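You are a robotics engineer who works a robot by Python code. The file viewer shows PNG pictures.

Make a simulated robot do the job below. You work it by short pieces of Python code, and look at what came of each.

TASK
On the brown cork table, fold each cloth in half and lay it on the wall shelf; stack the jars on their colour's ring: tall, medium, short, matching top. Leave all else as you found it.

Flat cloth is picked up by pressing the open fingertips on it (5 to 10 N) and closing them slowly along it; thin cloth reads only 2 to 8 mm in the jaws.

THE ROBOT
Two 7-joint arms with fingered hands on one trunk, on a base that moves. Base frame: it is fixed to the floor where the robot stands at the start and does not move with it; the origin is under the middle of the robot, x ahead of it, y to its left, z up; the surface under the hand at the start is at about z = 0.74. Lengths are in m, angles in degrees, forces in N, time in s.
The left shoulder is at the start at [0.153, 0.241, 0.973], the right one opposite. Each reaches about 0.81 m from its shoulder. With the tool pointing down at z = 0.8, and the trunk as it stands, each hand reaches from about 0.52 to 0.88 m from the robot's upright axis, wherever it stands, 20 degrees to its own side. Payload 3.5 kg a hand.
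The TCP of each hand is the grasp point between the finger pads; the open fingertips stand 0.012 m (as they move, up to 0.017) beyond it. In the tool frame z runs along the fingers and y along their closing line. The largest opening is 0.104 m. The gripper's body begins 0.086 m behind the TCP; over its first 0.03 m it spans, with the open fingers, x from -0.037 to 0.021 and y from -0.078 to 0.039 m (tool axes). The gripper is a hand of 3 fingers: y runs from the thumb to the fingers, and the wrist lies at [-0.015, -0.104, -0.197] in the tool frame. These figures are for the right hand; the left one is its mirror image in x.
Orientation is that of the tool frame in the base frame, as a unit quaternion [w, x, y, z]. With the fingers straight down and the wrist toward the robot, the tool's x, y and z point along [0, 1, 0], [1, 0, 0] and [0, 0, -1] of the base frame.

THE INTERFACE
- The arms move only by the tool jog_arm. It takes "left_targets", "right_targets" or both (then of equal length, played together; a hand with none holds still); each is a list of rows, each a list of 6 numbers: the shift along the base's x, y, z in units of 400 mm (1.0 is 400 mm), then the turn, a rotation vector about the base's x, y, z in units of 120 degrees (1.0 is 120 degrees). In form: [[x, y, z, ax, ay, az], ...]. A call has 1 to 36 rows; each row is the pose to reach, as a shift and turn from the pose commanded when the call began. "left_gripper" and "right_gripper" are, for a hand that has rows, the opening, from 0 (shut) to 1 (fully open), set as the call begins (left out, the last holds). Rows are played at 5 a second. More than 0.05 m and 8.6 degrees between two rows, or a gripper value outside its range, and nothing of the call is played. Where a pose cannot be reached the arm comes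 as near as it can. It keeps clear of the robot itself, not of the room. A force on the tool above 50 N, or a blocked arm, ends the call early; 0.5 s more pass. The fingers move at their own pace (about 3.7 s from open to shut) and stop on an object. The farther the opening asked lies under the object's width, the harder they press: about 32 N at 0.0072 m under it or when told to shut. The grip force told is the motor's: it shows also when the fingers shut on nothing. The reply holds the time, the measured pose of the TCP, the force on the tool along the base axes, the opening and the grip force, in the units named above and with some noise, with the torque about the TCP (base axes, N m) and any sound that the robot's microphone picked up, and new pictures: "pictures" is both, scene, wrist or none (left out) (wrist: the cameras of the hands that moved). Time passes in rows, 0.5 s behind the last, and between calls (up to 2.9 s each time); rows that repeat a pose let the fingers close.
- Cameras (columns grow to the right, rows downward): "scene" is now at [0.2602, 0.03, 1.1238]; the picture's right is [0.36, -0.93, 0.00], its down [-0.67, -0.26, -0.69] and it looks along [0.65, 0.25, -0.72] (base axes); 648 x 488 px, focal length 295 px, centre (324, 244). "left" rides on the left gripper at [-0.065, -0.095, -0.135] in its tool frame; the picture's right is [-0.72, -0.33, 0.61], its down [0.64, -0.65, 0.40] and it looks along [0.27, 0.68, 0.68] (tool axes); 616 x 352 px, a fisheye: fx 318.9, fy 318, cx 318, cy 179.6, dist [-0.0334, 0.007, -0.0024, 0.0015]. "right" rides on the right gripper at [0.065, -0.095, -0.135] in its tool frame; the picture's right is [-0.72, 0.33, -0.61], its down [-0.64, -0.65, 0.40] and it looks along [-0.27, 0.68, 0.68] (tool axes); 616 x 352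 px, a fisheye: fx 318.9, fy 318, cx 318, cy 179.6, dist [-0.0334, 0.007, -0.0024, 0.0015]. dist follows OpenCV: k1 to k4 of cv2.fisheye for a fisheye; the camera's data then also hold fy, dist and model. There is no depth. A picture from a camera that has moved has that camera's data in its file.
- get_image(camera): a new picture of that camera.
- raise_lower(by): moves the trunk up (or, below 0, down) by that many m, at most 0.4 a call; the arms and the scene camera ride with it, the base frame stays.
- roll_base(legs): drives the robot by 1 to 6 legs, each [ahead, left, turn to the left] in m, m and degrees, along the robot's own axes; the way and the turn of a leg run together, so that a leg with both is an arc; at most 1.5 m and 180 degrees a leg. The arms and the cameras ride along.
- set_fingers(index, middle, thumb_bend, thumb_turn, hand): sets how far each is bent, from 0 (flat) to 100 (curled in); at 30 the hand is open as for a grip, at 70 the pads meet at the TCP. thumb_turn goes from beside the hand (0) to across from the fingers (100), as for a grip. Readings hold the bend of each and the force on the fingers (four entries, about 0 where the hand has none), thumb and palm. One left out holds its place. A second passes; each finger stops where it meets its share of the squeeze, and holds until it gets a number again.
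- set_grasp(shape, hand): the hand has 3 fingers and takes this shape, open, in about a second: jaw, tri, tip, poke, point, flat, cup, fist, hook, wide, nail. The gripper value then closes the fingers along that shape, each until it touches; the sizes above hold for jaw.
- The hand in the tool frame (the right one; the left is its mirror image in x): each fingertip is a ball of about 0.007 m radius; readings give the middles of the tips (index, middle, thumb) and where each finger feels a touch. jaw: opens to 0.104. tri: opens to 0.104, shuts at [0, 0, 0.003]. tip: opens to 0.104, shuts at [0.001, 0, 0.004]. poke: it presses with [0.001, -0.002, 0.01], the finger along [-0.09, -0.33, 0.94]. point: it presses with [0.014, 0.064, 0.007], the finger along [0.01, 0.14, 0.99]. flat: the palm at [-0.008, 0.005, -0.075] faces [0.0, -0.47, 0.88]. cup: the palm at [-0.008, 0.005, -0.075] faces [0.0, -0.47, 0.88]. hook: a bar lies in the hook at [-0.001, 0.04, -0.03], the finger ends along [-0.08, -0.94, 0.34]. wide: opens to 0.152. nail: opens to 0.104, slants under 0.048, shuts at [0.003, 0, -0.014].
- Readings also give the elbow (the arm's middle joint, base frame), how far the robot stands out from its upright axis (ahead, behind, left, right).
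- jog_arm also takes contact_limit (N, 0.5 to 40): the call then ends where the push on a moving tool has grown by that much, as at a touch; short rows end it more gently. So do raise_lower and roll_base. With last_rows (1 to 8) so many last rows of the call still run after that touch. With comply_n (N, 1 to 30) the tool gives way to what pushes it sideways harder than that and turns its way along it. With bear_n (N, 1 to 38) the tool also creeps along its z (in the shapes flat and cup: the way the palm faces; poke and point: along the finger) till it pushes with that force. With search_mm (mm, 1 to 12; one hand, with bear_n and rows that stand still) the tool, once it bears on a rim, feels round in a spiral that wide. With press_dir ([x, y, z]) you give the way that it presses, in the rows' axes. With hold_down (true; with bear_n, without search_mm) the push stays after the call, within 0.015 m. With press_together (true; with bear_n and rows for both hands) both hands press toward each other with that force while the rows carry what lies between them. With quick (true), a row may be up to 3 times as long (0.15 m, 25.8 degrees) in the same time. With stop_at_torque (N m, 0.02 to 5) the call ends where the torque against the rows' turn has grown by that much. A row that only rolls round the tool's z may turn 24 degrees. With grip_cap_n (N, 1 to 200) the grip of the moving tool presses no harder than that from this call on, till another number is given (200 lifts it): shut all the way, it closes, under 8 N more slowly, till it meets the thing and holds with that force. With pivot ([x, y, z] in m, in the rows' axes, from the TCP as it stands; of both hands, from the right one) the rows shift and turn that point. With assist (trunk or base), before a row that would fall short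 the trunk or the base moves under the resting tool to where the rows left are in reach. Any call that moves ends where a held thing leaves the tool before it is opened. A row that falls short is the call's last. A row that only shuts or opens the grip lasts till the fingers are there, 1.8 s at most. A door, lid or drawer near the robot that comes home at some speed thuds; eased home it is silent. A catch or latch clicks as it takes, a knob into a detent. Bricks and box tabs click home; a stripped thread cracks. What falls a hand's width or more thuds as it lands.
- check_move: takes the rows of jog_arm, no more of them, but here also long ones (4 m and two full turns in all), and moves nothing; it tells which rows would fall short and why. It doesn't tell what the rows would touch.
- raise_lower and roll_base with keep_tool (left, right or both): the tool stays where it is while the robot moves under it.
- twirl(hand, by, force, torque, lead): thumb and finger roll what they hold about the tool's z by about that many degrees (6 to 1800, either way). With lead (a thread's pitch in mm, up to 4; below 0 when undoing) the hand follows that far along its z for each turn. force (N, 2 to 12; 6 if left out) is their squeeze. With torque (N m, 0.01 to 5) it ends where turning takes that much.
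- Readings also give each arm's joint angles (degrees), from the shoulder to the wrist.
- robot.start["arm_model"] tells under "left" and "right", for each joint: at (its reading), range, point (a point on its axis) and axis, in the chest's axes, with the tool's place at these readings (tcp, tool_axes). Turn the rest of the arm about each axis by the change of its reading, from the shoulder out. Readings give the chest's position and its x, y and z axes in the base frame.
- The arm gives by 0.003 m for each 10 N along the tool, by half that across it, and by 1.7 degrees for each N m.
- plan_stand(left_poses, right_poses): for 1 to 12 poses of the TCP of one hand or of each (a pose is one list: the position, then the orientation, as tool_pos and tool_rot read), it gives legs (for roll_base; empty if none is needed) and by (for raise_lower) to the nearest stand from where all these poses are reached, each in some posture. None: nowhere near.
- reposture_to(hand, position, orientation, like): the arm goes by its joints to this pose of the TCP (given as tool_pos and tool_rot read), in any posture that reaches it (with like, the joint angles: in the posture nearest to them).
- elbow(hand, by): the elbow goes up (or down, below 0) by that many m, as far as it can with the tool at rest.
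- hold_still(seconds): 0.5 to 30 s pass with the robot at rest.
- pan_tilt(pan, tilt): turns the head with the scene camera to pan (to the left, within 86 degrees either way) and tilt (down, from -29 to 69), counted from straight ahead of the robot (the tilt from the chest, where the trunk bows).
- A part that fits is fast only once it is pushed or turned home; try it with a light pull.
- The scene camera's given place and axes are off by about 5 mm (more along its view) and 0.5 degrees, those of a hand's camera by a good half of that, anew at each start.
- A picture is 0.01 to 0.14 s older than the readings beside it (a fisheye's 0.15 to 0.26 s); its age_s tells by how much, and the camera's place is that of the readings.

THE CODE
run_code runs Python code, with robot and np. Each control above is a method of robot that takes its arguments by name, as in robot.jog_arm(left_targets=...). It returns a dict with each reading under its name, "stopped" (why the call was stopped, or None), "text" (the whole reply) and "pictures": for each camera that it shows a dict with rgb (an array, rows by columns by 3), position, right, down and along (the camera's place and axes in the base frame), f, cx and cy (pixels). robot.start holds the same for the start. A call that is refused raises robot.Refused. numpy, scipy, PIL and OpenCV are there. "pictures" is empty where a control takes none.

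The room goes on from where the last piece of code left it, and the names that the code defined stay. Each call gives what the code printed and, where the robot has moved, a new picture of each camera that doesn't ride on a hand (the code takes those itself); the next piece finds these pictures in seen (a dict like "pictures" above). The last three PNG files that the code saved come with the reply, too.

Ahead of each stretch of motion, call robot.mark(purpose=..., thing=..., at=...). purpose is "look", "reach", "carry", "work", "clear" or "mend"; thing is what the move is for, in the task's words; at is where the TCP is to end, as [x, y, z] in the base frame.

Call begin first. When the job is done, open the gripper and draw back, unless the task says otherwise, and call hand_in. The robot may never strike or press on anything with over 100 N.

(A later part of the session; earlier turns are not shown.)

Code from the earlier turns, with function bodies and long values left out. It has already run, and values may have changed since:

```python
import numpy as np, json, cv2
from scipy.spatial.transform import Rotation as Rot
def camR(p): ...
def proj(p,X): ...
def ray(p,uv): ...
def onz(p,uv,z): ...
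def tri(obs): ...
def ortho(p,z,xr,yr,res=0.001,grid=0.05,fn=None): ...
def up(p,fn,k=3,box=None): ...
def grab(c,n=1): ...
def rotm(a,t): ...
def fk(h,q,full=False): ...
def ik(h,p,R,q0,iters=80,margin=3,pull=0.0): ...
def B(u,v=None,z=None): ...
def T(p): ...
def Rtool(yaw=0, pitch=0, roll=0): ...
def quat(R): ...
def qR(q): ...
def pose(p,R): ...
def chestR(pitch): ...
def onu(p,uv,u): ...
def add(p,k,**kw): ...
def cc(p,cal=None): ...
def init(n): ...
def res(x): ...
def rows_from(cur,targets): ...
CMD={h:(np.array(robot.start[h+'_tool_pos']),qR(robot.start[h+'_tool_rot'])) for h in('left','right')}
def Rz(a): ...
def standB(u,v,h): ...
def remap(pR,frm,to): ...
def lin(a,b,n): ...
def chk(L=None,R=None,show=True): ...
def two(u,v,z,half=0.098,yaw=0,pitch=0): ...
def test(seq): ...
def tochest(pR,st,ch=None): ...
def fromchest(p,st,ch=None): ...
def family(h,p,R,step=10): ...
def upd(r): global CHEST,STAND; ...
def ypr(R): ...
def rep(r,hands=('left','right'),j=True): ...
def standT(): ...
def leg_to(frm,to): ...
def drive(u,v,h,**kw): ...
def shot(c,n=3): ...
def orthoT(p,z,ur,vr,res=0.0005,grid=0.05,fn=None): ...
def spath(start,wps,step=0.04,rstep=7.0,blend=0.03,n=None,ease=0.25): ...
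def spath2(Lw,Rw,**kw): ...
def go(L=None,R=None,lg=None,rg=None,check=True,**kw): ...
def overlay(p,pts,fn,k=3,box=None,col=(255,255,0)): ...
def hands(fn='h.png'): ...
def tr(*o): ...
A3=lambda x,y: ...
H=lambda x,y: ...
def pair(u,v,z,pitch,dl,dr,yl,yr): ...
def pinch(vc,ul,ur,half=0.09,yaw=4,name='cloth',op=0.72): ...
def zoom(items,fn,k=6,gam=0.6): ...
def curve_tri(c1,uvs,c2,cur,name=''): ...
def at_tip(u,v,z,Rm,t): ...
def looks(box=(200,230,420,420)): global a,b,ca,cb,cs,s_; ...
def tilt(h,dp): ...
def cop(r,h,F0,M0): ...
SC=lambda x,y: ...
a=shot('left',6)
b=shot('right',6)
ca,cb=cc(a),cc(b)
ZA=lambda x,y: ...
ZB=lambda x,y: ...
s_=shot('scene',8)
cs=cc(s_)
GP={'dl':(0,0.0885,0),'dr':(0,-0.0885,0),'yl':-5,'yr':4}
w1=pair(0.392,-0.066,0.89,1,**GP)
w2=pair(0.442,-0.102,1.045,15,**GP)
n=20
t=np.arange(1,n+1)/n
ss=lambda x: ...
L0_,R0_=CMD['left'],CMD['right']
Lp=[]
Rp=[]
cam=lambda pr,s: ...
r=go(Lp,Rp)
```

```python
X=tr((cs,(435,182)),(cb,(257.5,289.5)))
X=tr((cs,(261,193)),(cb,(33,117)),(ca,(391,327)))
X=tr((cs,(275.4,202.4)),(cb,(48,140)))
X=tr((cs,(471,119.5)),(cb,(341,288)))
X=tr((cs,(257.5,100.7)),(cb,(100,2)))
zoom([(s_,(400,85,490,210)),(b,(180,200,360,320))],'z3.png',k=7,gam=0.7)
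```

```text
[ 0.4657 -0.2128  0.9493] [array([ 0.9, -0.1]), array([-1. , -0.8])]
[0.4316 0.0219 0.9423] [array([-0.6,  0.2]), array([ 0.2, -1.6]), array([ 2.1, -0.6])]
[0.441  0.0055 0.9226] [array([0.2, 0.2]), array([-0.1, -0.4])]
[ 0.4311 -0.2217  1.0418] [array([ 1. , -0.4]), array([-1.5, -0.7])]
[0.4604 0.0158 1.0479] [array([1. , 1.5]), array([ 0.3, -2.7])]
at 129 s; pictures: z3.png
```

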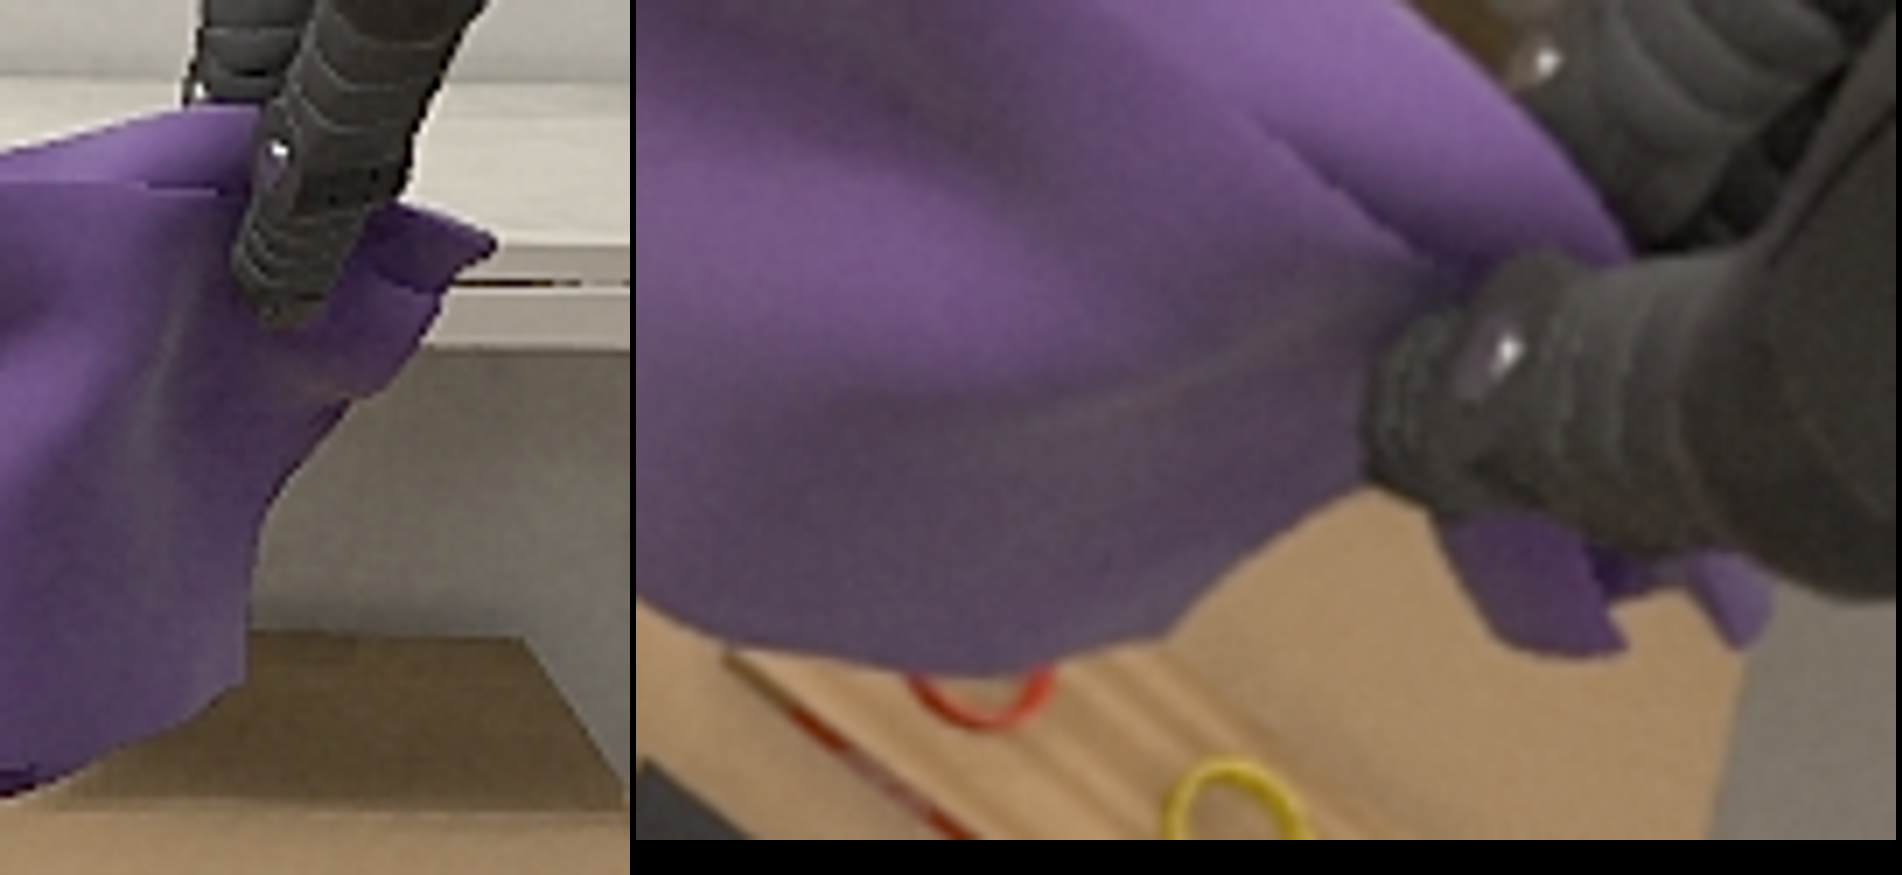

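```python
robot.mark(purpose='carry',thing='purple cloth',at=[float(x) for x in B(0.85,-0.205,0.975)])
r=drive(0.025,-0.205,0); rep(r,j=False)
looks((200,20,470,280))
```

```text
stand [ 0.0293 -0.2017  0.    ] t 130.8 None
t 130.8 stopped: None
  left T [ 0.6437 -0.1181  1.0445] ypr [-5.  14.8  1.5] F [0.7, 0.4, 0.1] M [-0.02, 0.13, -0.03] w 0.0095 gf 10.2 ff [0.0, 0.0, 0.0, 0.1, 0.0, 0.0]
  right T [ 0.643  -0.2944  1.0446] ypr [ 3.7 14.7 -1. ] F [-0.3, -1.0, -0.5] M [0.16, -0.08, 0.03] w 0.0 gf 10.2 ff [0.0, 0.1, 0.0, 0.0, 0.0, 0.1]
at 132 s; pictures: scene, h.png, z2.png
```

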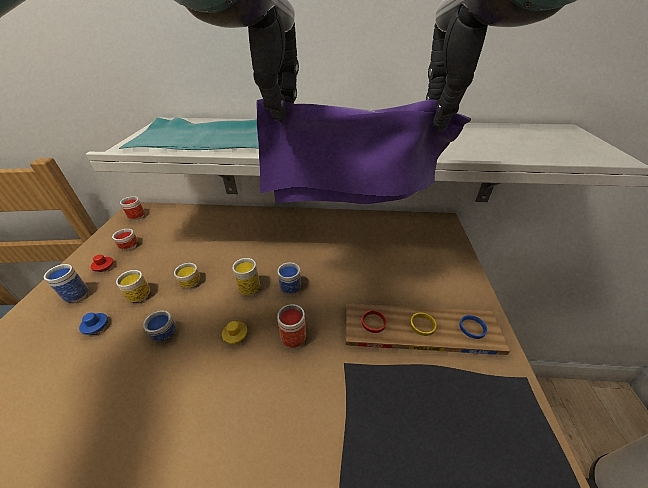

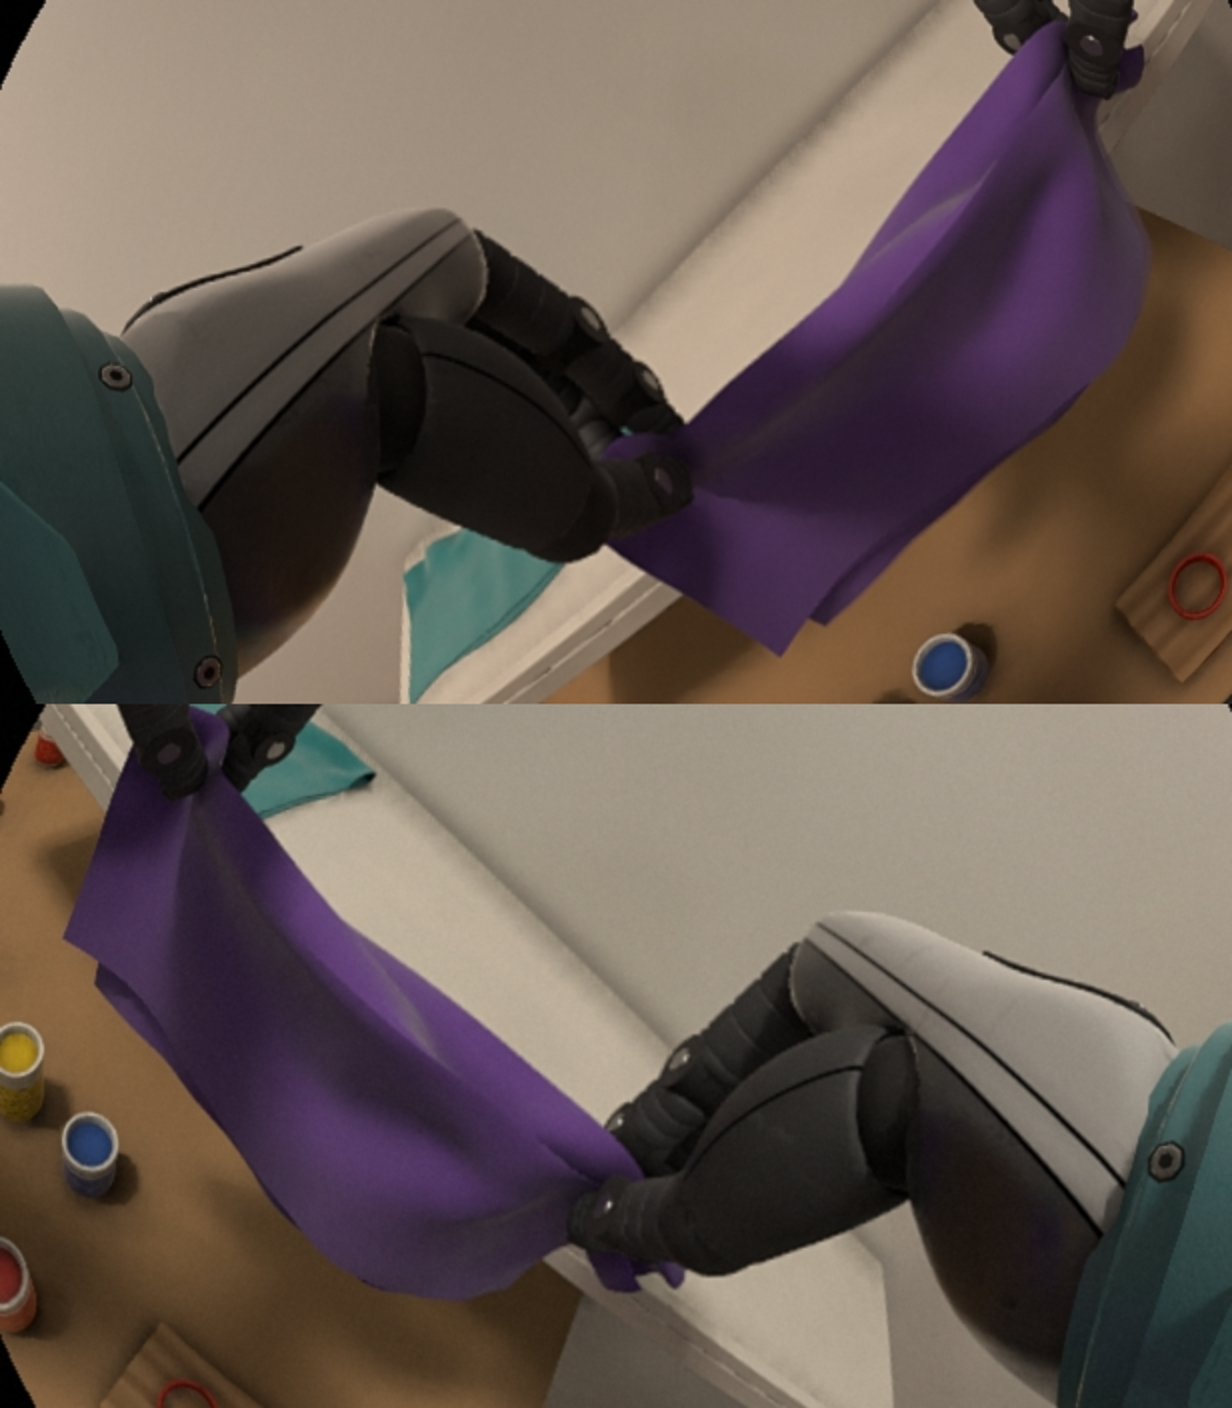

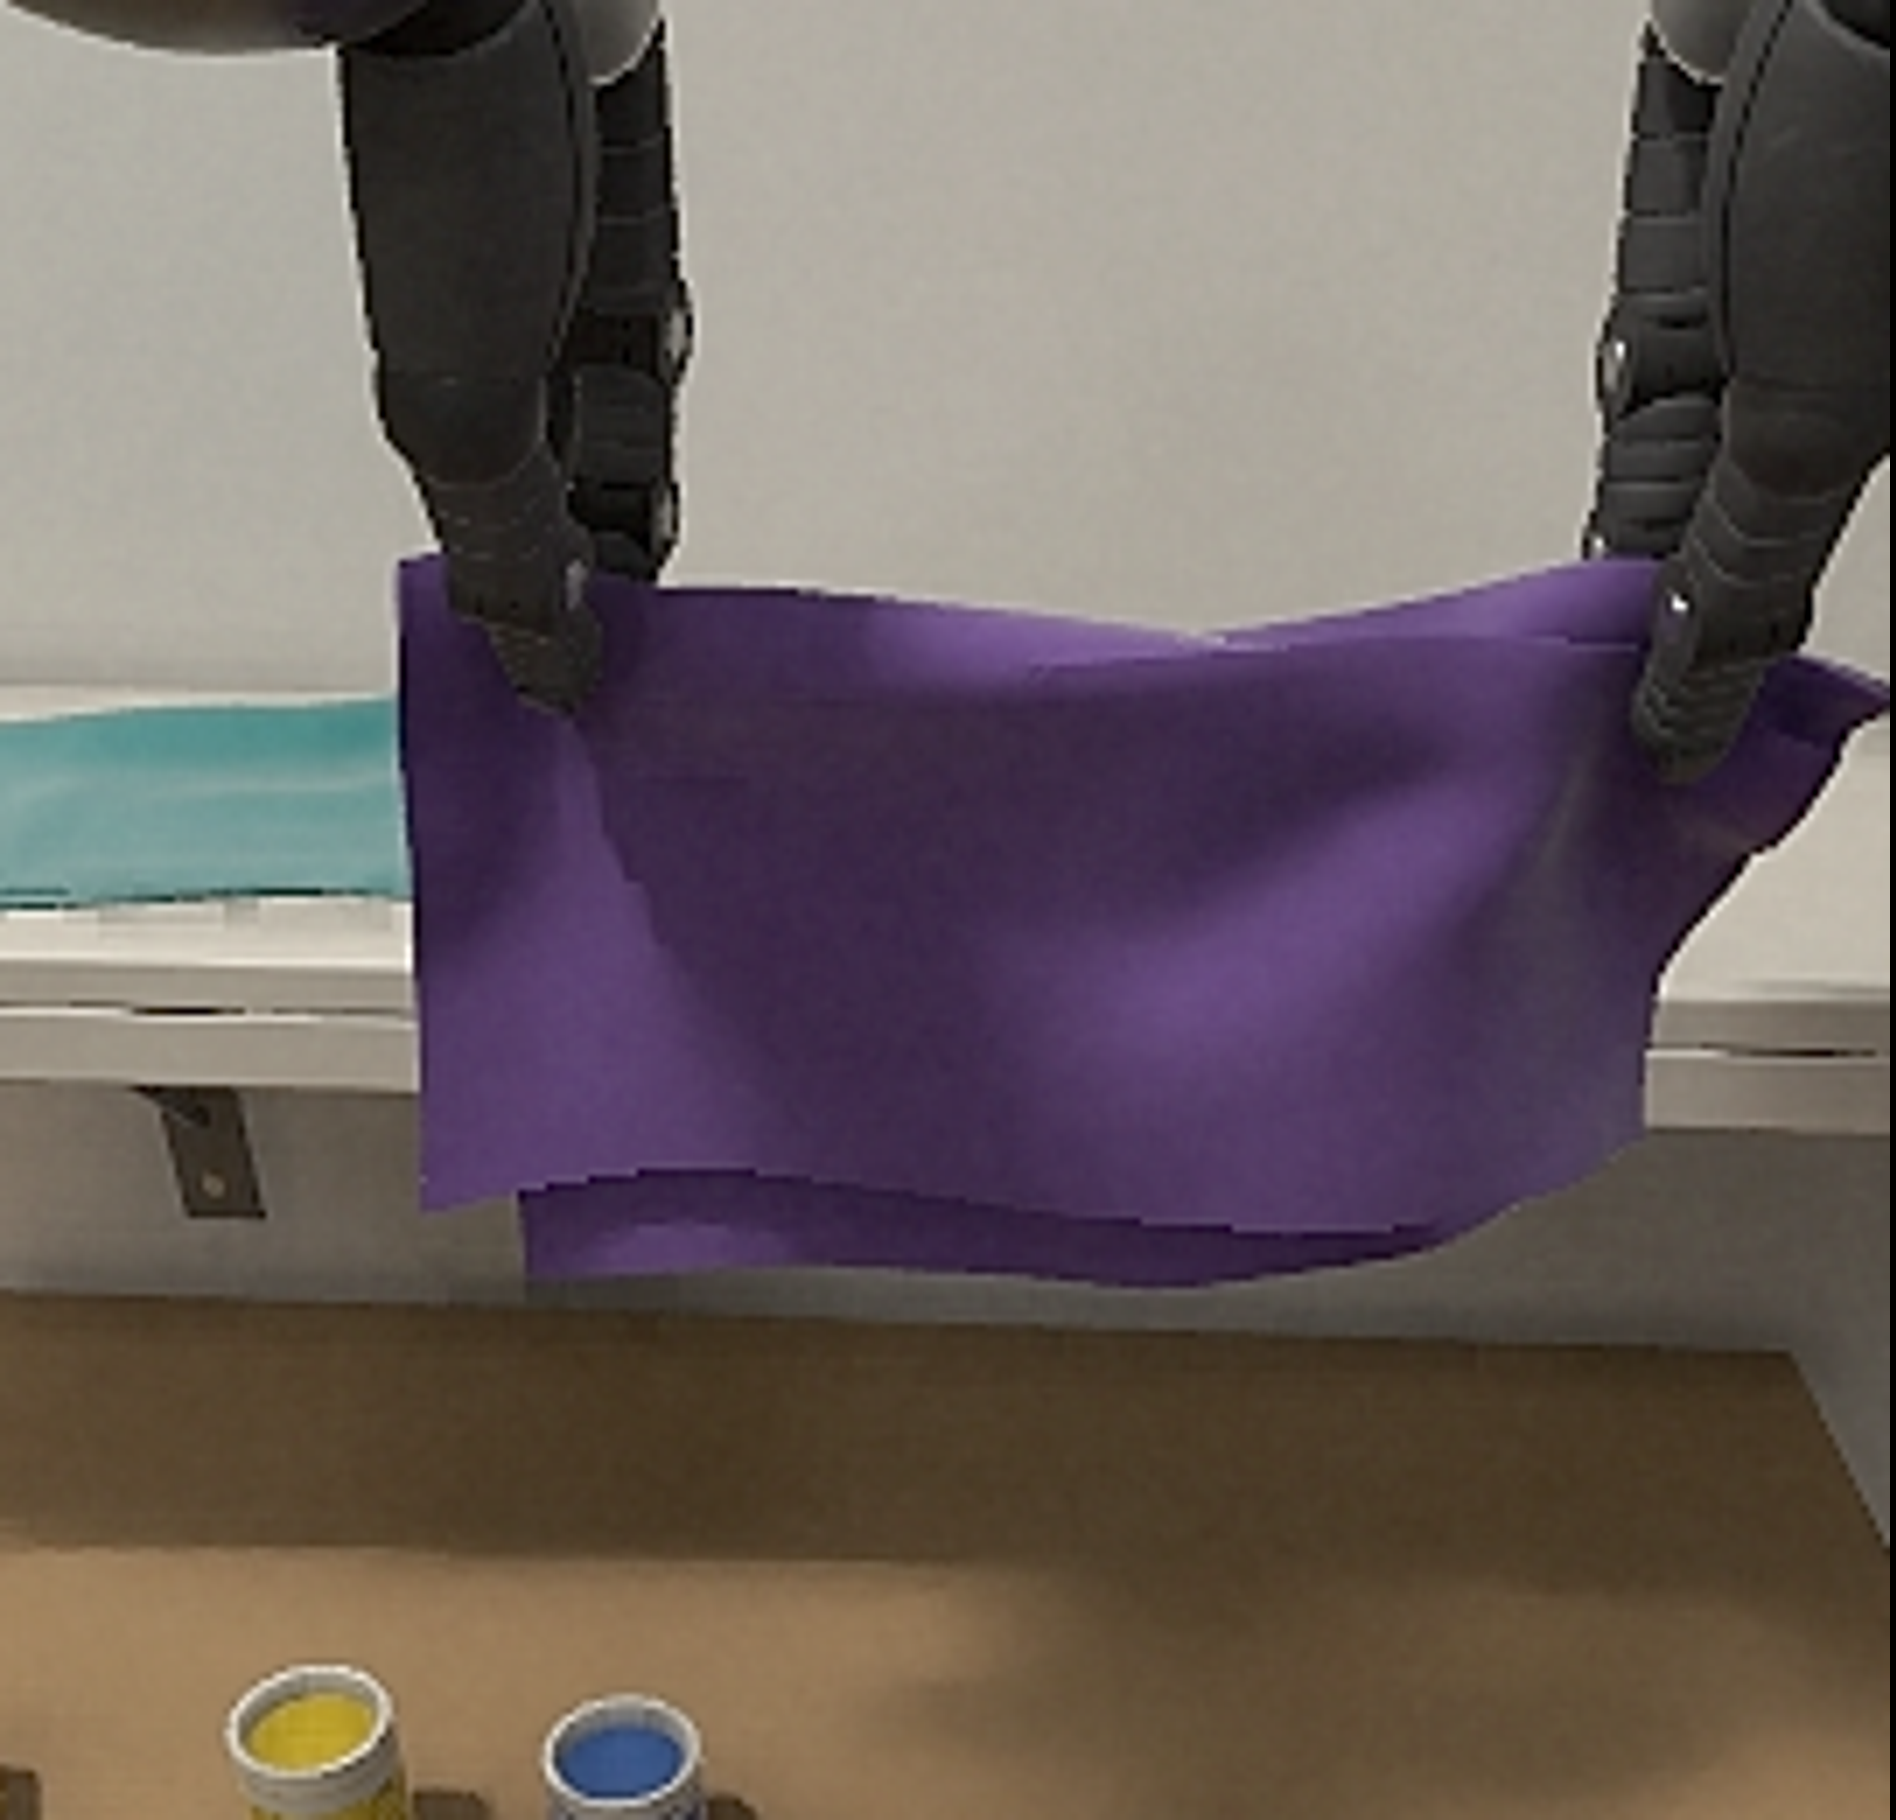

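```python
SJ=s_  # good view of the jars
GP={'dl':(0,0.0895,0),'dr':(0,-0.0895,0),'yl':-3,'yr':11}; vc=-0.206
W=[pair(u,vc,z,p,**GP) for u,z,p in((0.755,1.03,16),(0.818,1.005,17),(0.847,0.973,18))]
Lp,Rp=spath2([w[0] for w in W],[w[1] for w in W],step=0.014)
print(len(Lp))
r=go(Lp,Rp); rep(r,j=False)
looks((200,40,470,200))
```

```text
22
t 137.0 stopped: None
  left T [ 0.8475 -0.1171  0.9736] ypr [-2.9 18.   0.8] F [0.9, 0.3, 0.8] M [-0.02, 0.21, -0.04] w 0.0095 gf 9.8 ff [0.0, 0.0, 0.0, 0.0, 0.1, 0.0]
  right T [ 0.8475 -0.296   0.9732] ypr [10.3 17.9 -3.6] F [-0.7, -0.5, 0.1] M [0.12, -0.09, 0.0] w 0.0 gf 10.0 ff [0.1, 0.0, 0.0, 0.0, 0.0, 0.1]
  > left joints allow a turn about the tool's z of : [40.0, -40.0]
  > right joints allow a turn about the tool's z of : [50.0, -10.0]
at 137 s; pictures: scene, h.png, z2.png
```

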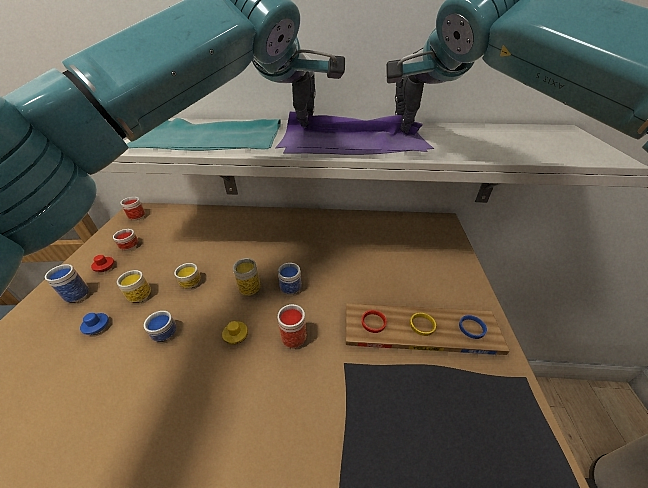

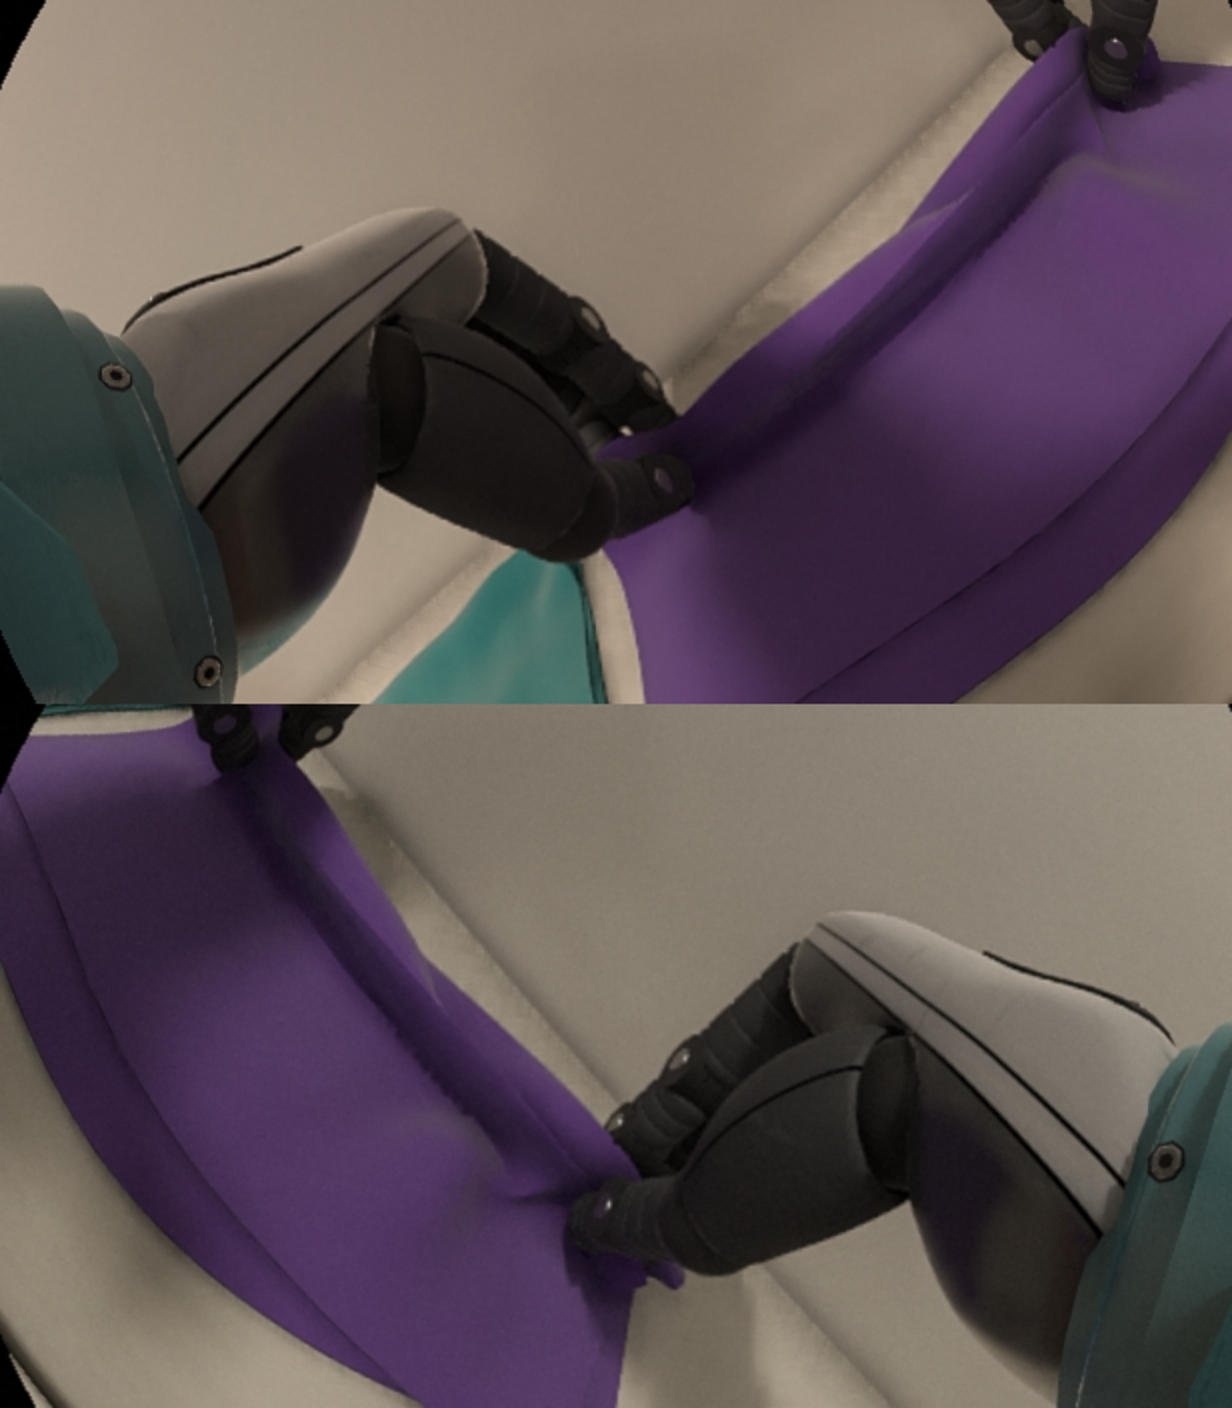

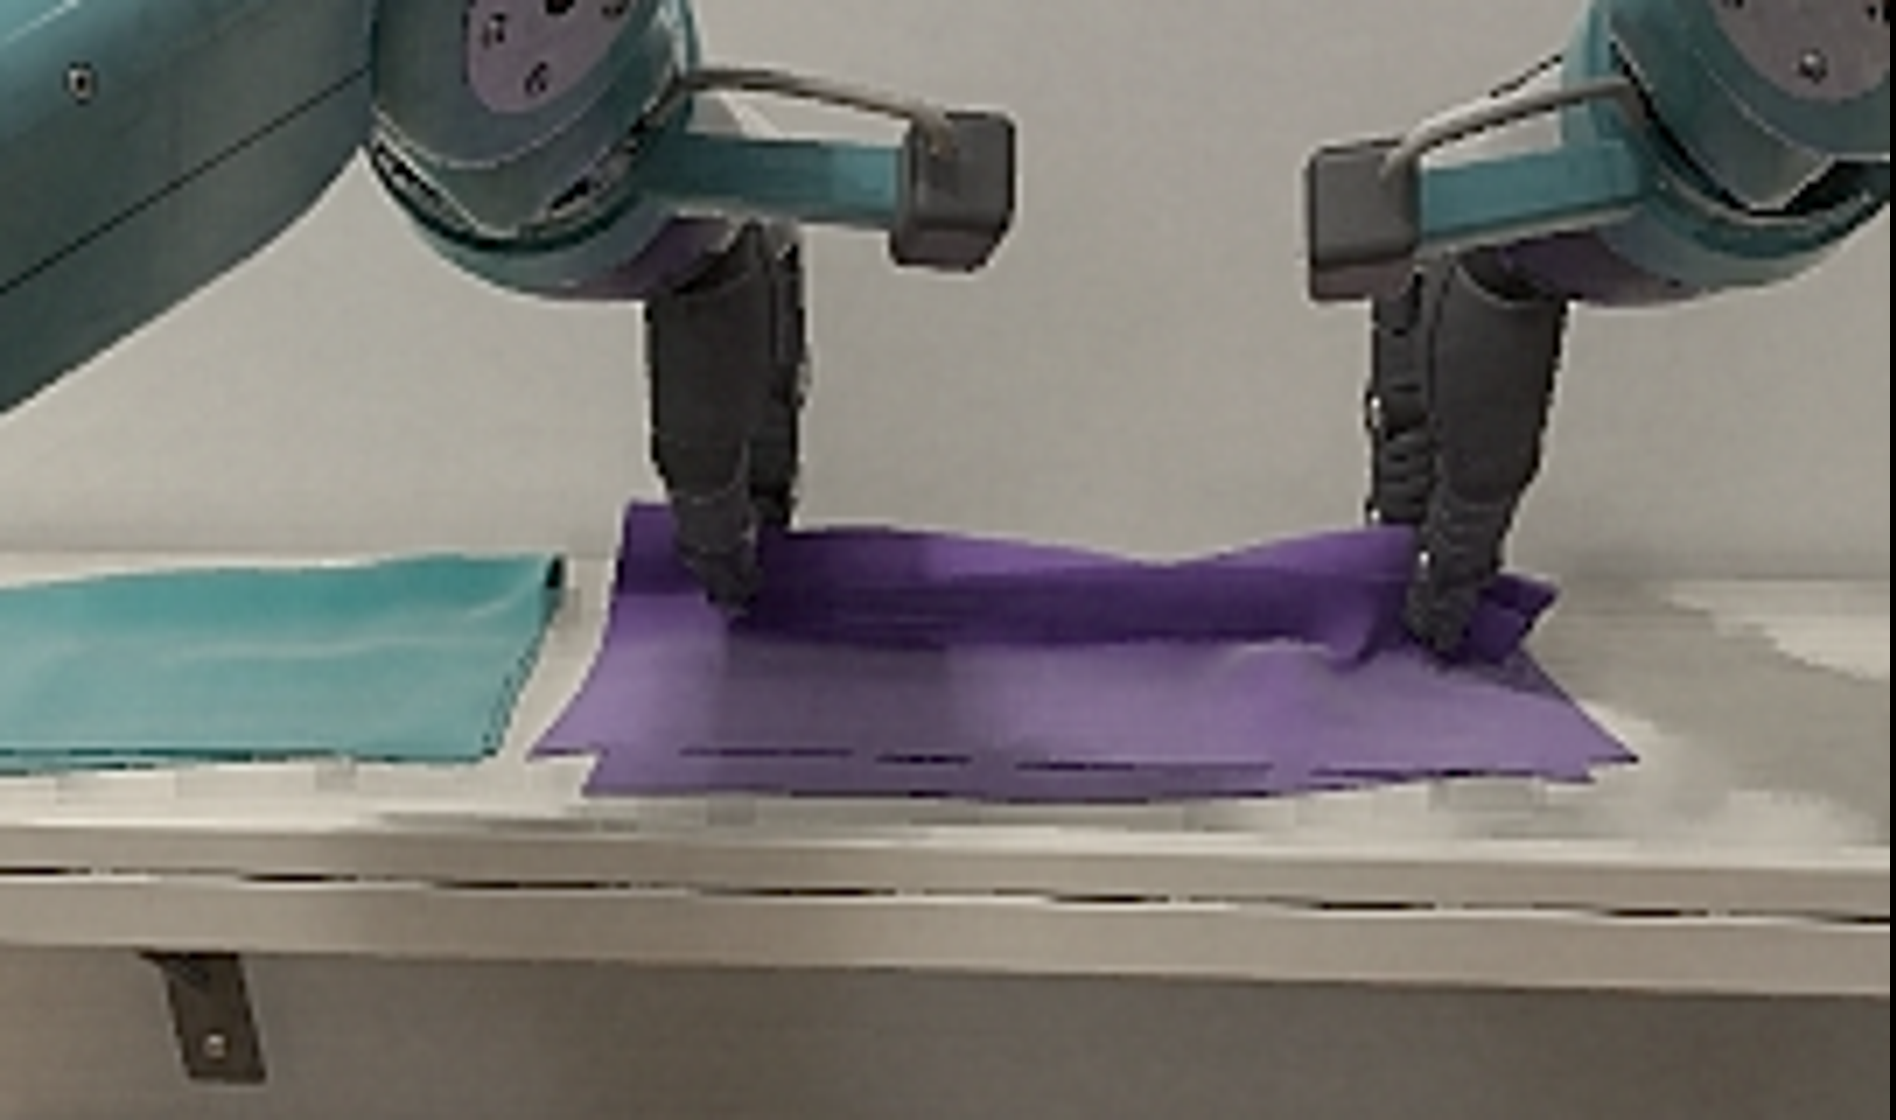

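```python
for nm,uv,z in(('NL',(275.3,148.1),0.955),('FL',(283.3,153.6),0.9525),('NR',(434.3,148.6),0.9535),('FR',(427.4,151.4),0.9525)):
    print(nm,np.round(T(onz(cs,np.array(uv),z)),4))
im1=orthoT(a,0.953,(0.70,0.92),(-0.36,-0.04),res=0.0004,grid=0.02,fn='o1.png')
im2=orthoT(b,0.953,(0.70,0.92),(-0.36,-0.04),res=0.0004,grid=0.02,fn='o2.png')
```

```text
NL [ 0.7591 -0.0787  0.955 ]
FL [ 0.7437 -0.0945  0.9525]
NR [ 0.7764 -0.3378  0.9535]
FR [ 0.7665 -0.3251  0.9525]
at 137 s; pictures: o1.png, o2.png
```

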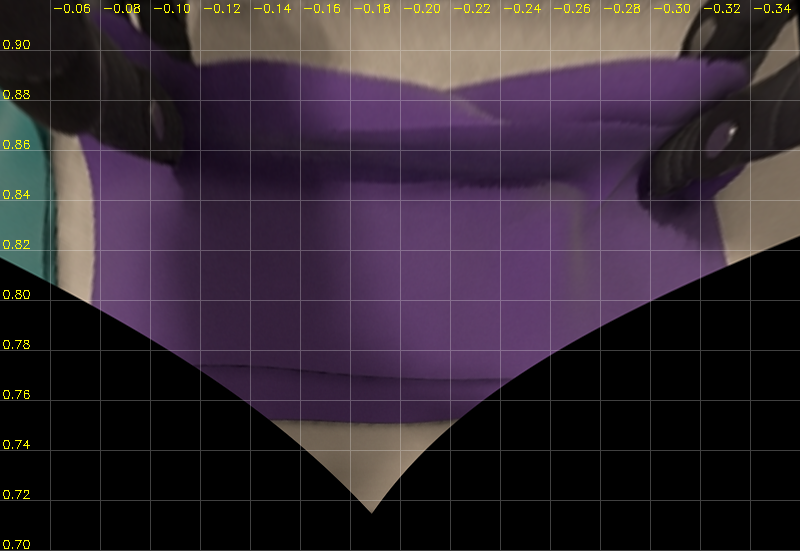

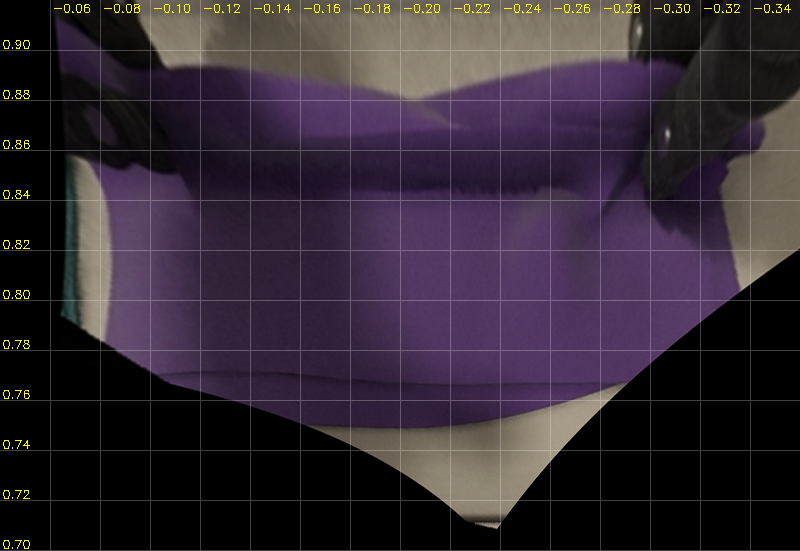

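```python
robot.mark(purpose='clear',thing='purple cloth',at=[float(x) for x in B(0.58,vc,0.98)])
w=pair(0.861,vc,0.976,19,**GP)
Lp,Rp=spath2([w[0]],[w[1]],step=0.004); 
Lp=lin(CMD['left'],w[0],7); Rp=lin(CMD['right'],w[1],7)
r=go(Lp,Rp,lg=0.3,rg=0.3); rep(r,j=False)
W=[pair(u,vc,z,p,**GP) for u,z,p in((0.845,1.025,19),(0.70,1.035,12))]
Lp,Rp=spath2([w[0] for w in W],[w[1] for w in W],step=0.03)
r=go(Lp,Rp); rep(r,j=False)
looks((200,40,470,200))
```

```text
t 138.8 stopped: None
  left T [ 0.8603 -0.1159  0.9755] ypr [-2.9 18.9  0.9] F [1.0, 0.5, 0.7] M [-0.02, 0.2, -0.04] w 0.0321 gf 0.1 ff [0.1, 0.0, 0.1, 0.0, 0.1, 0.1]
  right T [ 0.8603 -0.2955  0.9761] ypr [10.2 18.4 -3.3] F [-0.5, -0.9, -0.4] M [0.14, -0.1, 0.01] w 0.0303 gf 0.0 ff [0.0, 0.0, 0.1, 0.1, 0.0, 0.0]
  > left joints allow a turn about the tool's z of : [30.0, -30.0]
  > right joints allow a turn about the tool's z of : [40.0, -10.0]
t 141.1 stopped: None
  left T [ 0.7005 -0.1166  1.0345] ypr [-2.9 11.9  0.8] F [0.9, 0.4, 0.4] M [-0.01, 0.16, -0.03] w 0.0321 gf 0.1 ff [0.1, 0.0, 0.1, 0.0, 0.0, 0.0]
  right T [ 0.7006 -0.295   1.035 ] ypr [10.9 12.3 -2.5] F [0.2, -0.2, -0.3] M [0.07, -0.01, -0.02] w 0.0303 gf 0.1 ff [0.0, 0.1, 0.1, 0.1, 0.0, 0.0]
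  > left joints allow a turn about the tool's z of : [90.0, -80.0]
  > right joints allow a turn about the tool's z of : [90.0, -30.0]
at 141 s; pictures: scene, h.png, z2.png
```

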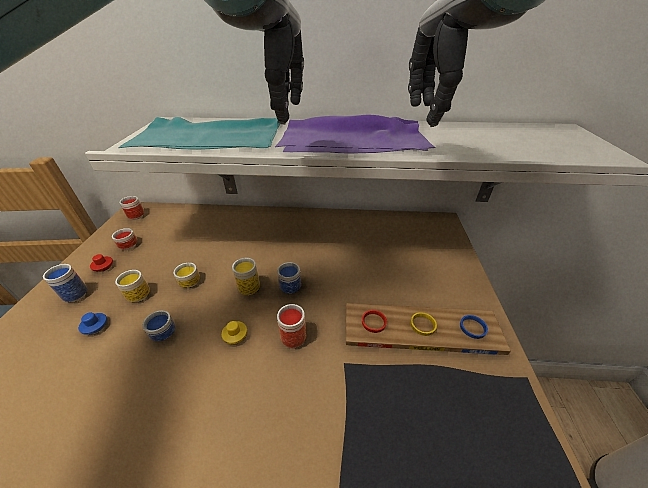

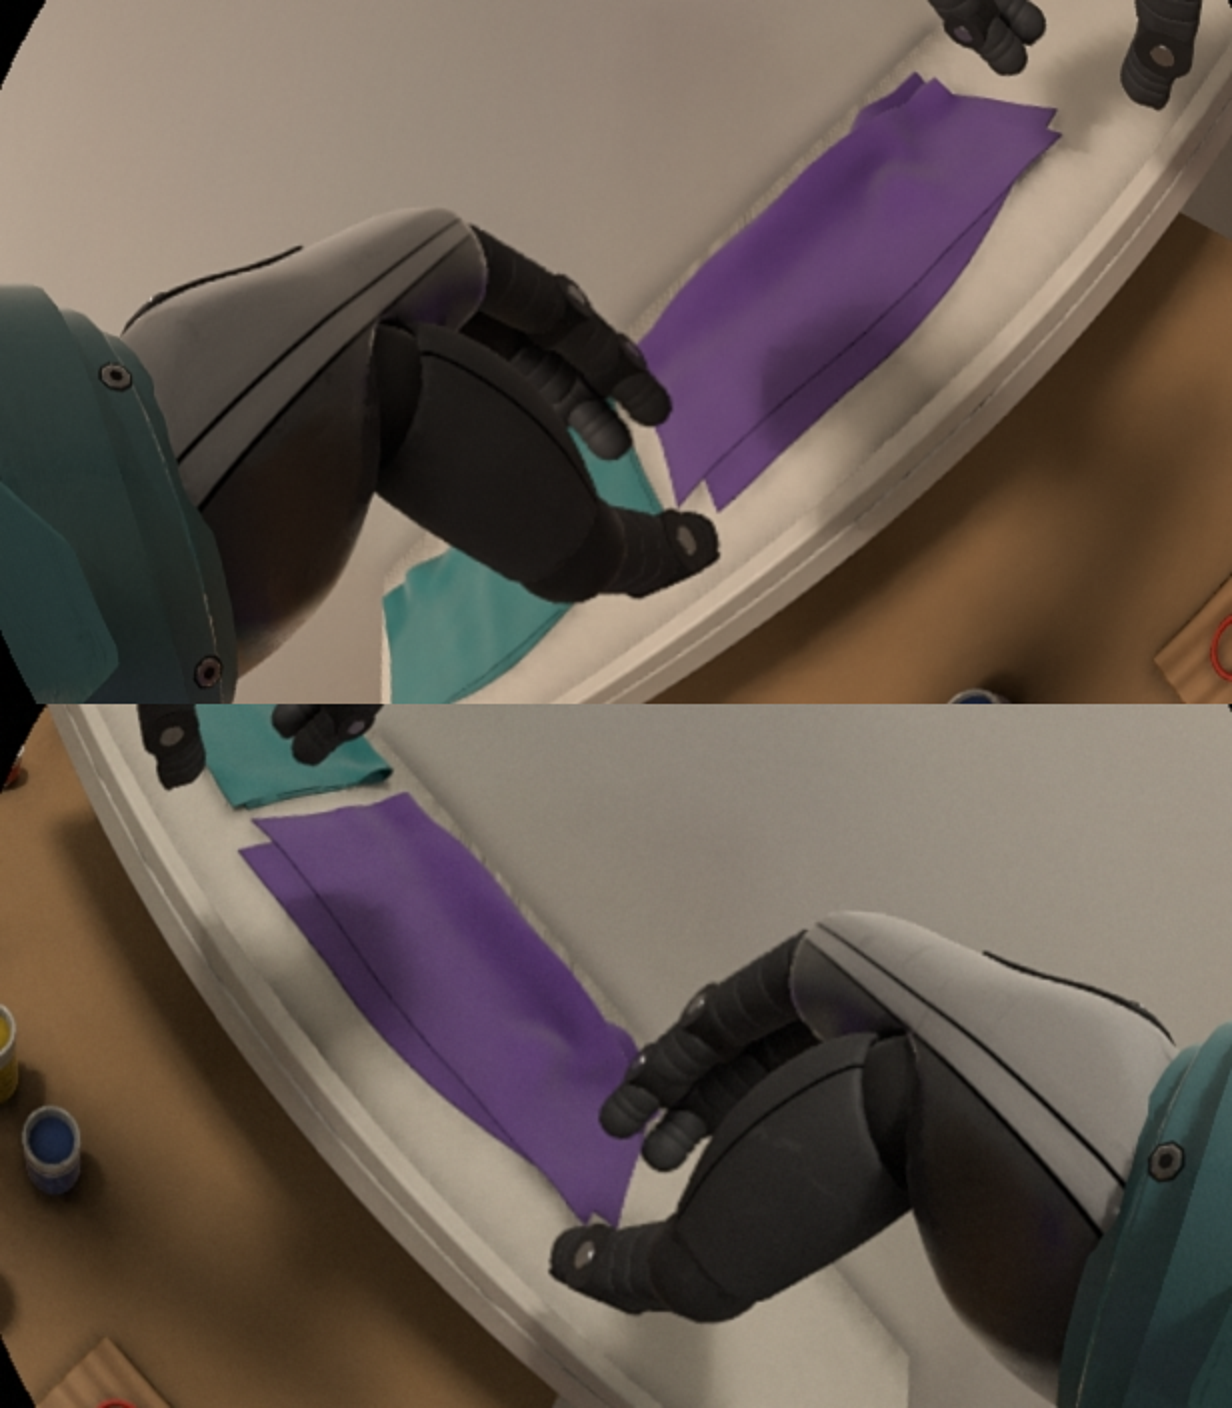

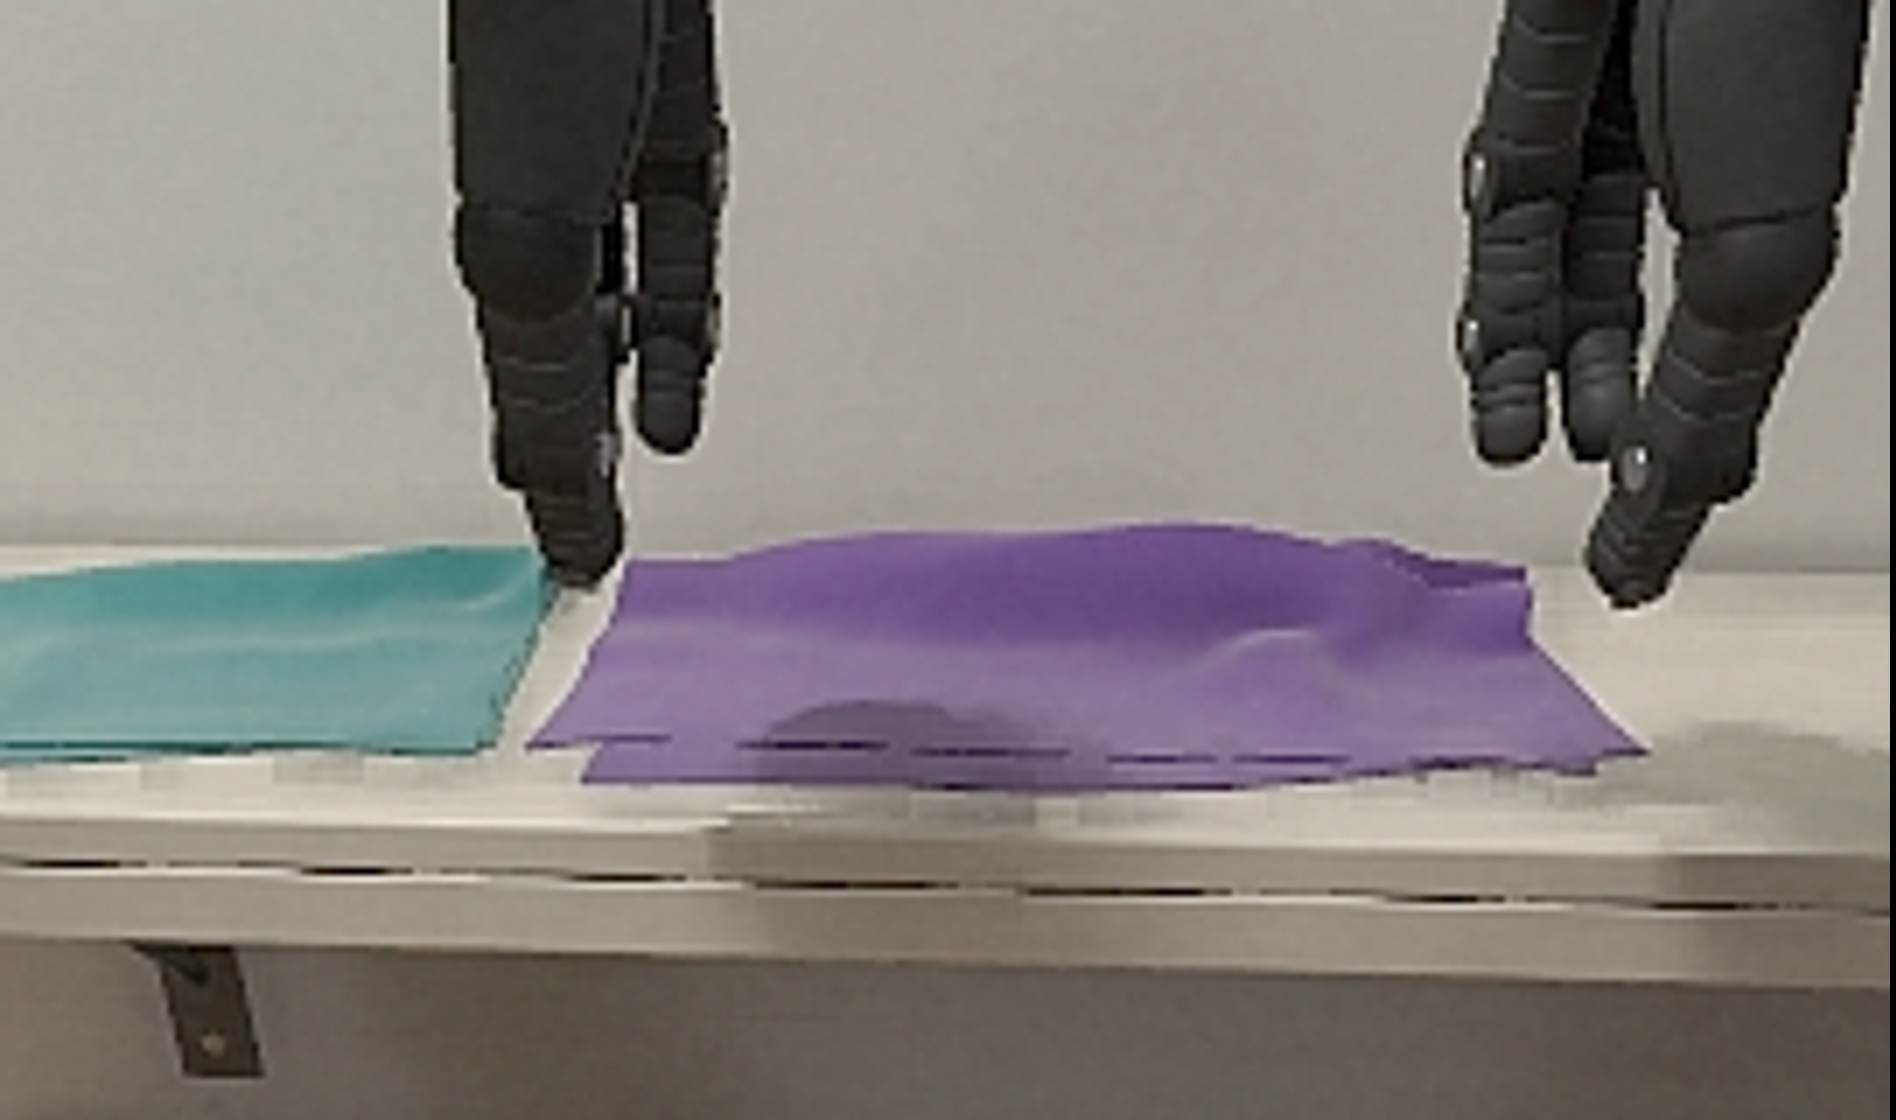

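```python
X=tr((cs,(289.7,120.4)),(cb,(203.5,45)))
X=tr((cs,(417.9,121.1)),(ca,(458.5,36.5)))
X=tr((cs,(418.6,124)),(ca,(467.5,39.5)))
print('corners')
X=tr((cs,(275,146.7)),(ca,(339.5,252.5)),(cb,(126,58)))
X=tr((cs,(283,151.7)),(ca,(359.5,255.5)),(cb,(119.5,73)))
X=tr((cs,(435.5,147.3)),(ca,(528.5,55)),(cb,(307,261)))
X=tr((cs,(428,150.4)),(ca,(531,67.5)),(cb,(293,260)))
# silhouette of the fold: rays from the scene camera against rays from the hand cameras
for uvs in [(330,116),(350,116.2),(370,114.7),(397,117)]:
    print(uvs,[np.round(T(onu(cs,np.array(uvs,float),u)),3).tolist() for u in(0.85,0.87,0.89)])
for uva in [(350,132),(375,105),(400,83),(425,67)]:
    print('L',uva,[np.round(T(onu(ca,np.array(uva,float),u)),3).tolist() for u in(0.85,0.87,0.89)])
for uvb in [(235,73),(260,104),(285,138)]:
    print('R',uvb,[np.round(T(onu(cb,np.array(uvb,float),u)),3).tolist() for u in(0.85,0.87,0.89)])
zoom([(a,(300,20,550,270))],'z1.png',k=5,gam=0.8)
```

```text
[ 0.8793 -0.0837  0.9595] [array([0.2, 0.2]), array([ 0.1, -0.4])]
[ 0.8769 -0.3249  0.963 ] [array([-0.4,  0.3]), array([ 0.1, -0.6])]
[ 0.8567 -0.3228  0.9643] [array([-0.3,  0.2]), array([ 0.1, -0.4])]
corners
[ 0.7676 -0.0758  0.9517] [array([-0.5,  0.1]), array([ 1.9, -0.3]), array([ 0.5, -1.3])]
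[ 0.7496 -0.0923  0.9509] [array([-0.6,  0.1]), array([ 2. , -0.6]), array([ 0.4, -1.3])]
[ 0.7817 -0.3397  0.9509] [array([-0.5,  0.4]), array([ 0.6, -0.5]), array([ 0.5, -0.5])]
[ 0.7685 -0.326   0.9507] [array([0.1, 0.4]), array([ 0.5, -0.9]), array([-0.5, -1.1])]
(330, 116) [[0.79, -0.354, 0.978], [0.809, -0.358, 0.972], [0.829, -0.361, 0.966]]
(350, 116.2) [[0.781, -0.389, 0.978], [0.801, -0.394, 0.972], [0.82, -0.398, 0.966]]
(370, 114.7) [[0.773, -0.423, 0.981], [0.793, -0.429, 0.975], [0.812, -0.435, 0.97]]
(397, 117) [[0.762, -0.47, 0.978], [0.781, -0.477, 0.972], [0.8, -0.485, 0.966]]
L (350, 132) [[0.792, -0.345, 0.987], [0.812, -0.348, 0.976], [0.831, -0.352, 0.964]]
L (375, 105) [[0.783, -0.381, 0.989], [0.802, -0.387, 0.978], [0.822, -0.393, 0.967]]
L (400, 83) [[0.775, -0.415, 0.987], [0.794, -0.423, 0.976], [0.813, -0.431, 0.964]]
L (425, 67) [[0.768, -0.446, 0.981], [0.786, -0.457, 0.968], [0.804, -0.467, 0.956]]
R (235, 73) [[0.792, -0.343, 0.984], [0.813, -0.341, 0.972], [0.835, -0.338, 0.961]]
R (260, 104) [[0.782, -0.385, 0.982], [0.803, -0.386, 0.971], [0.823, -0.387, 0.959]]
R (285, 138) [[0.772, -0.428, 0.979], [0.792, -0.431, 0.967], [0.812, -0.435, 0.955]]
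at 141 s; pictures: z1.png
```

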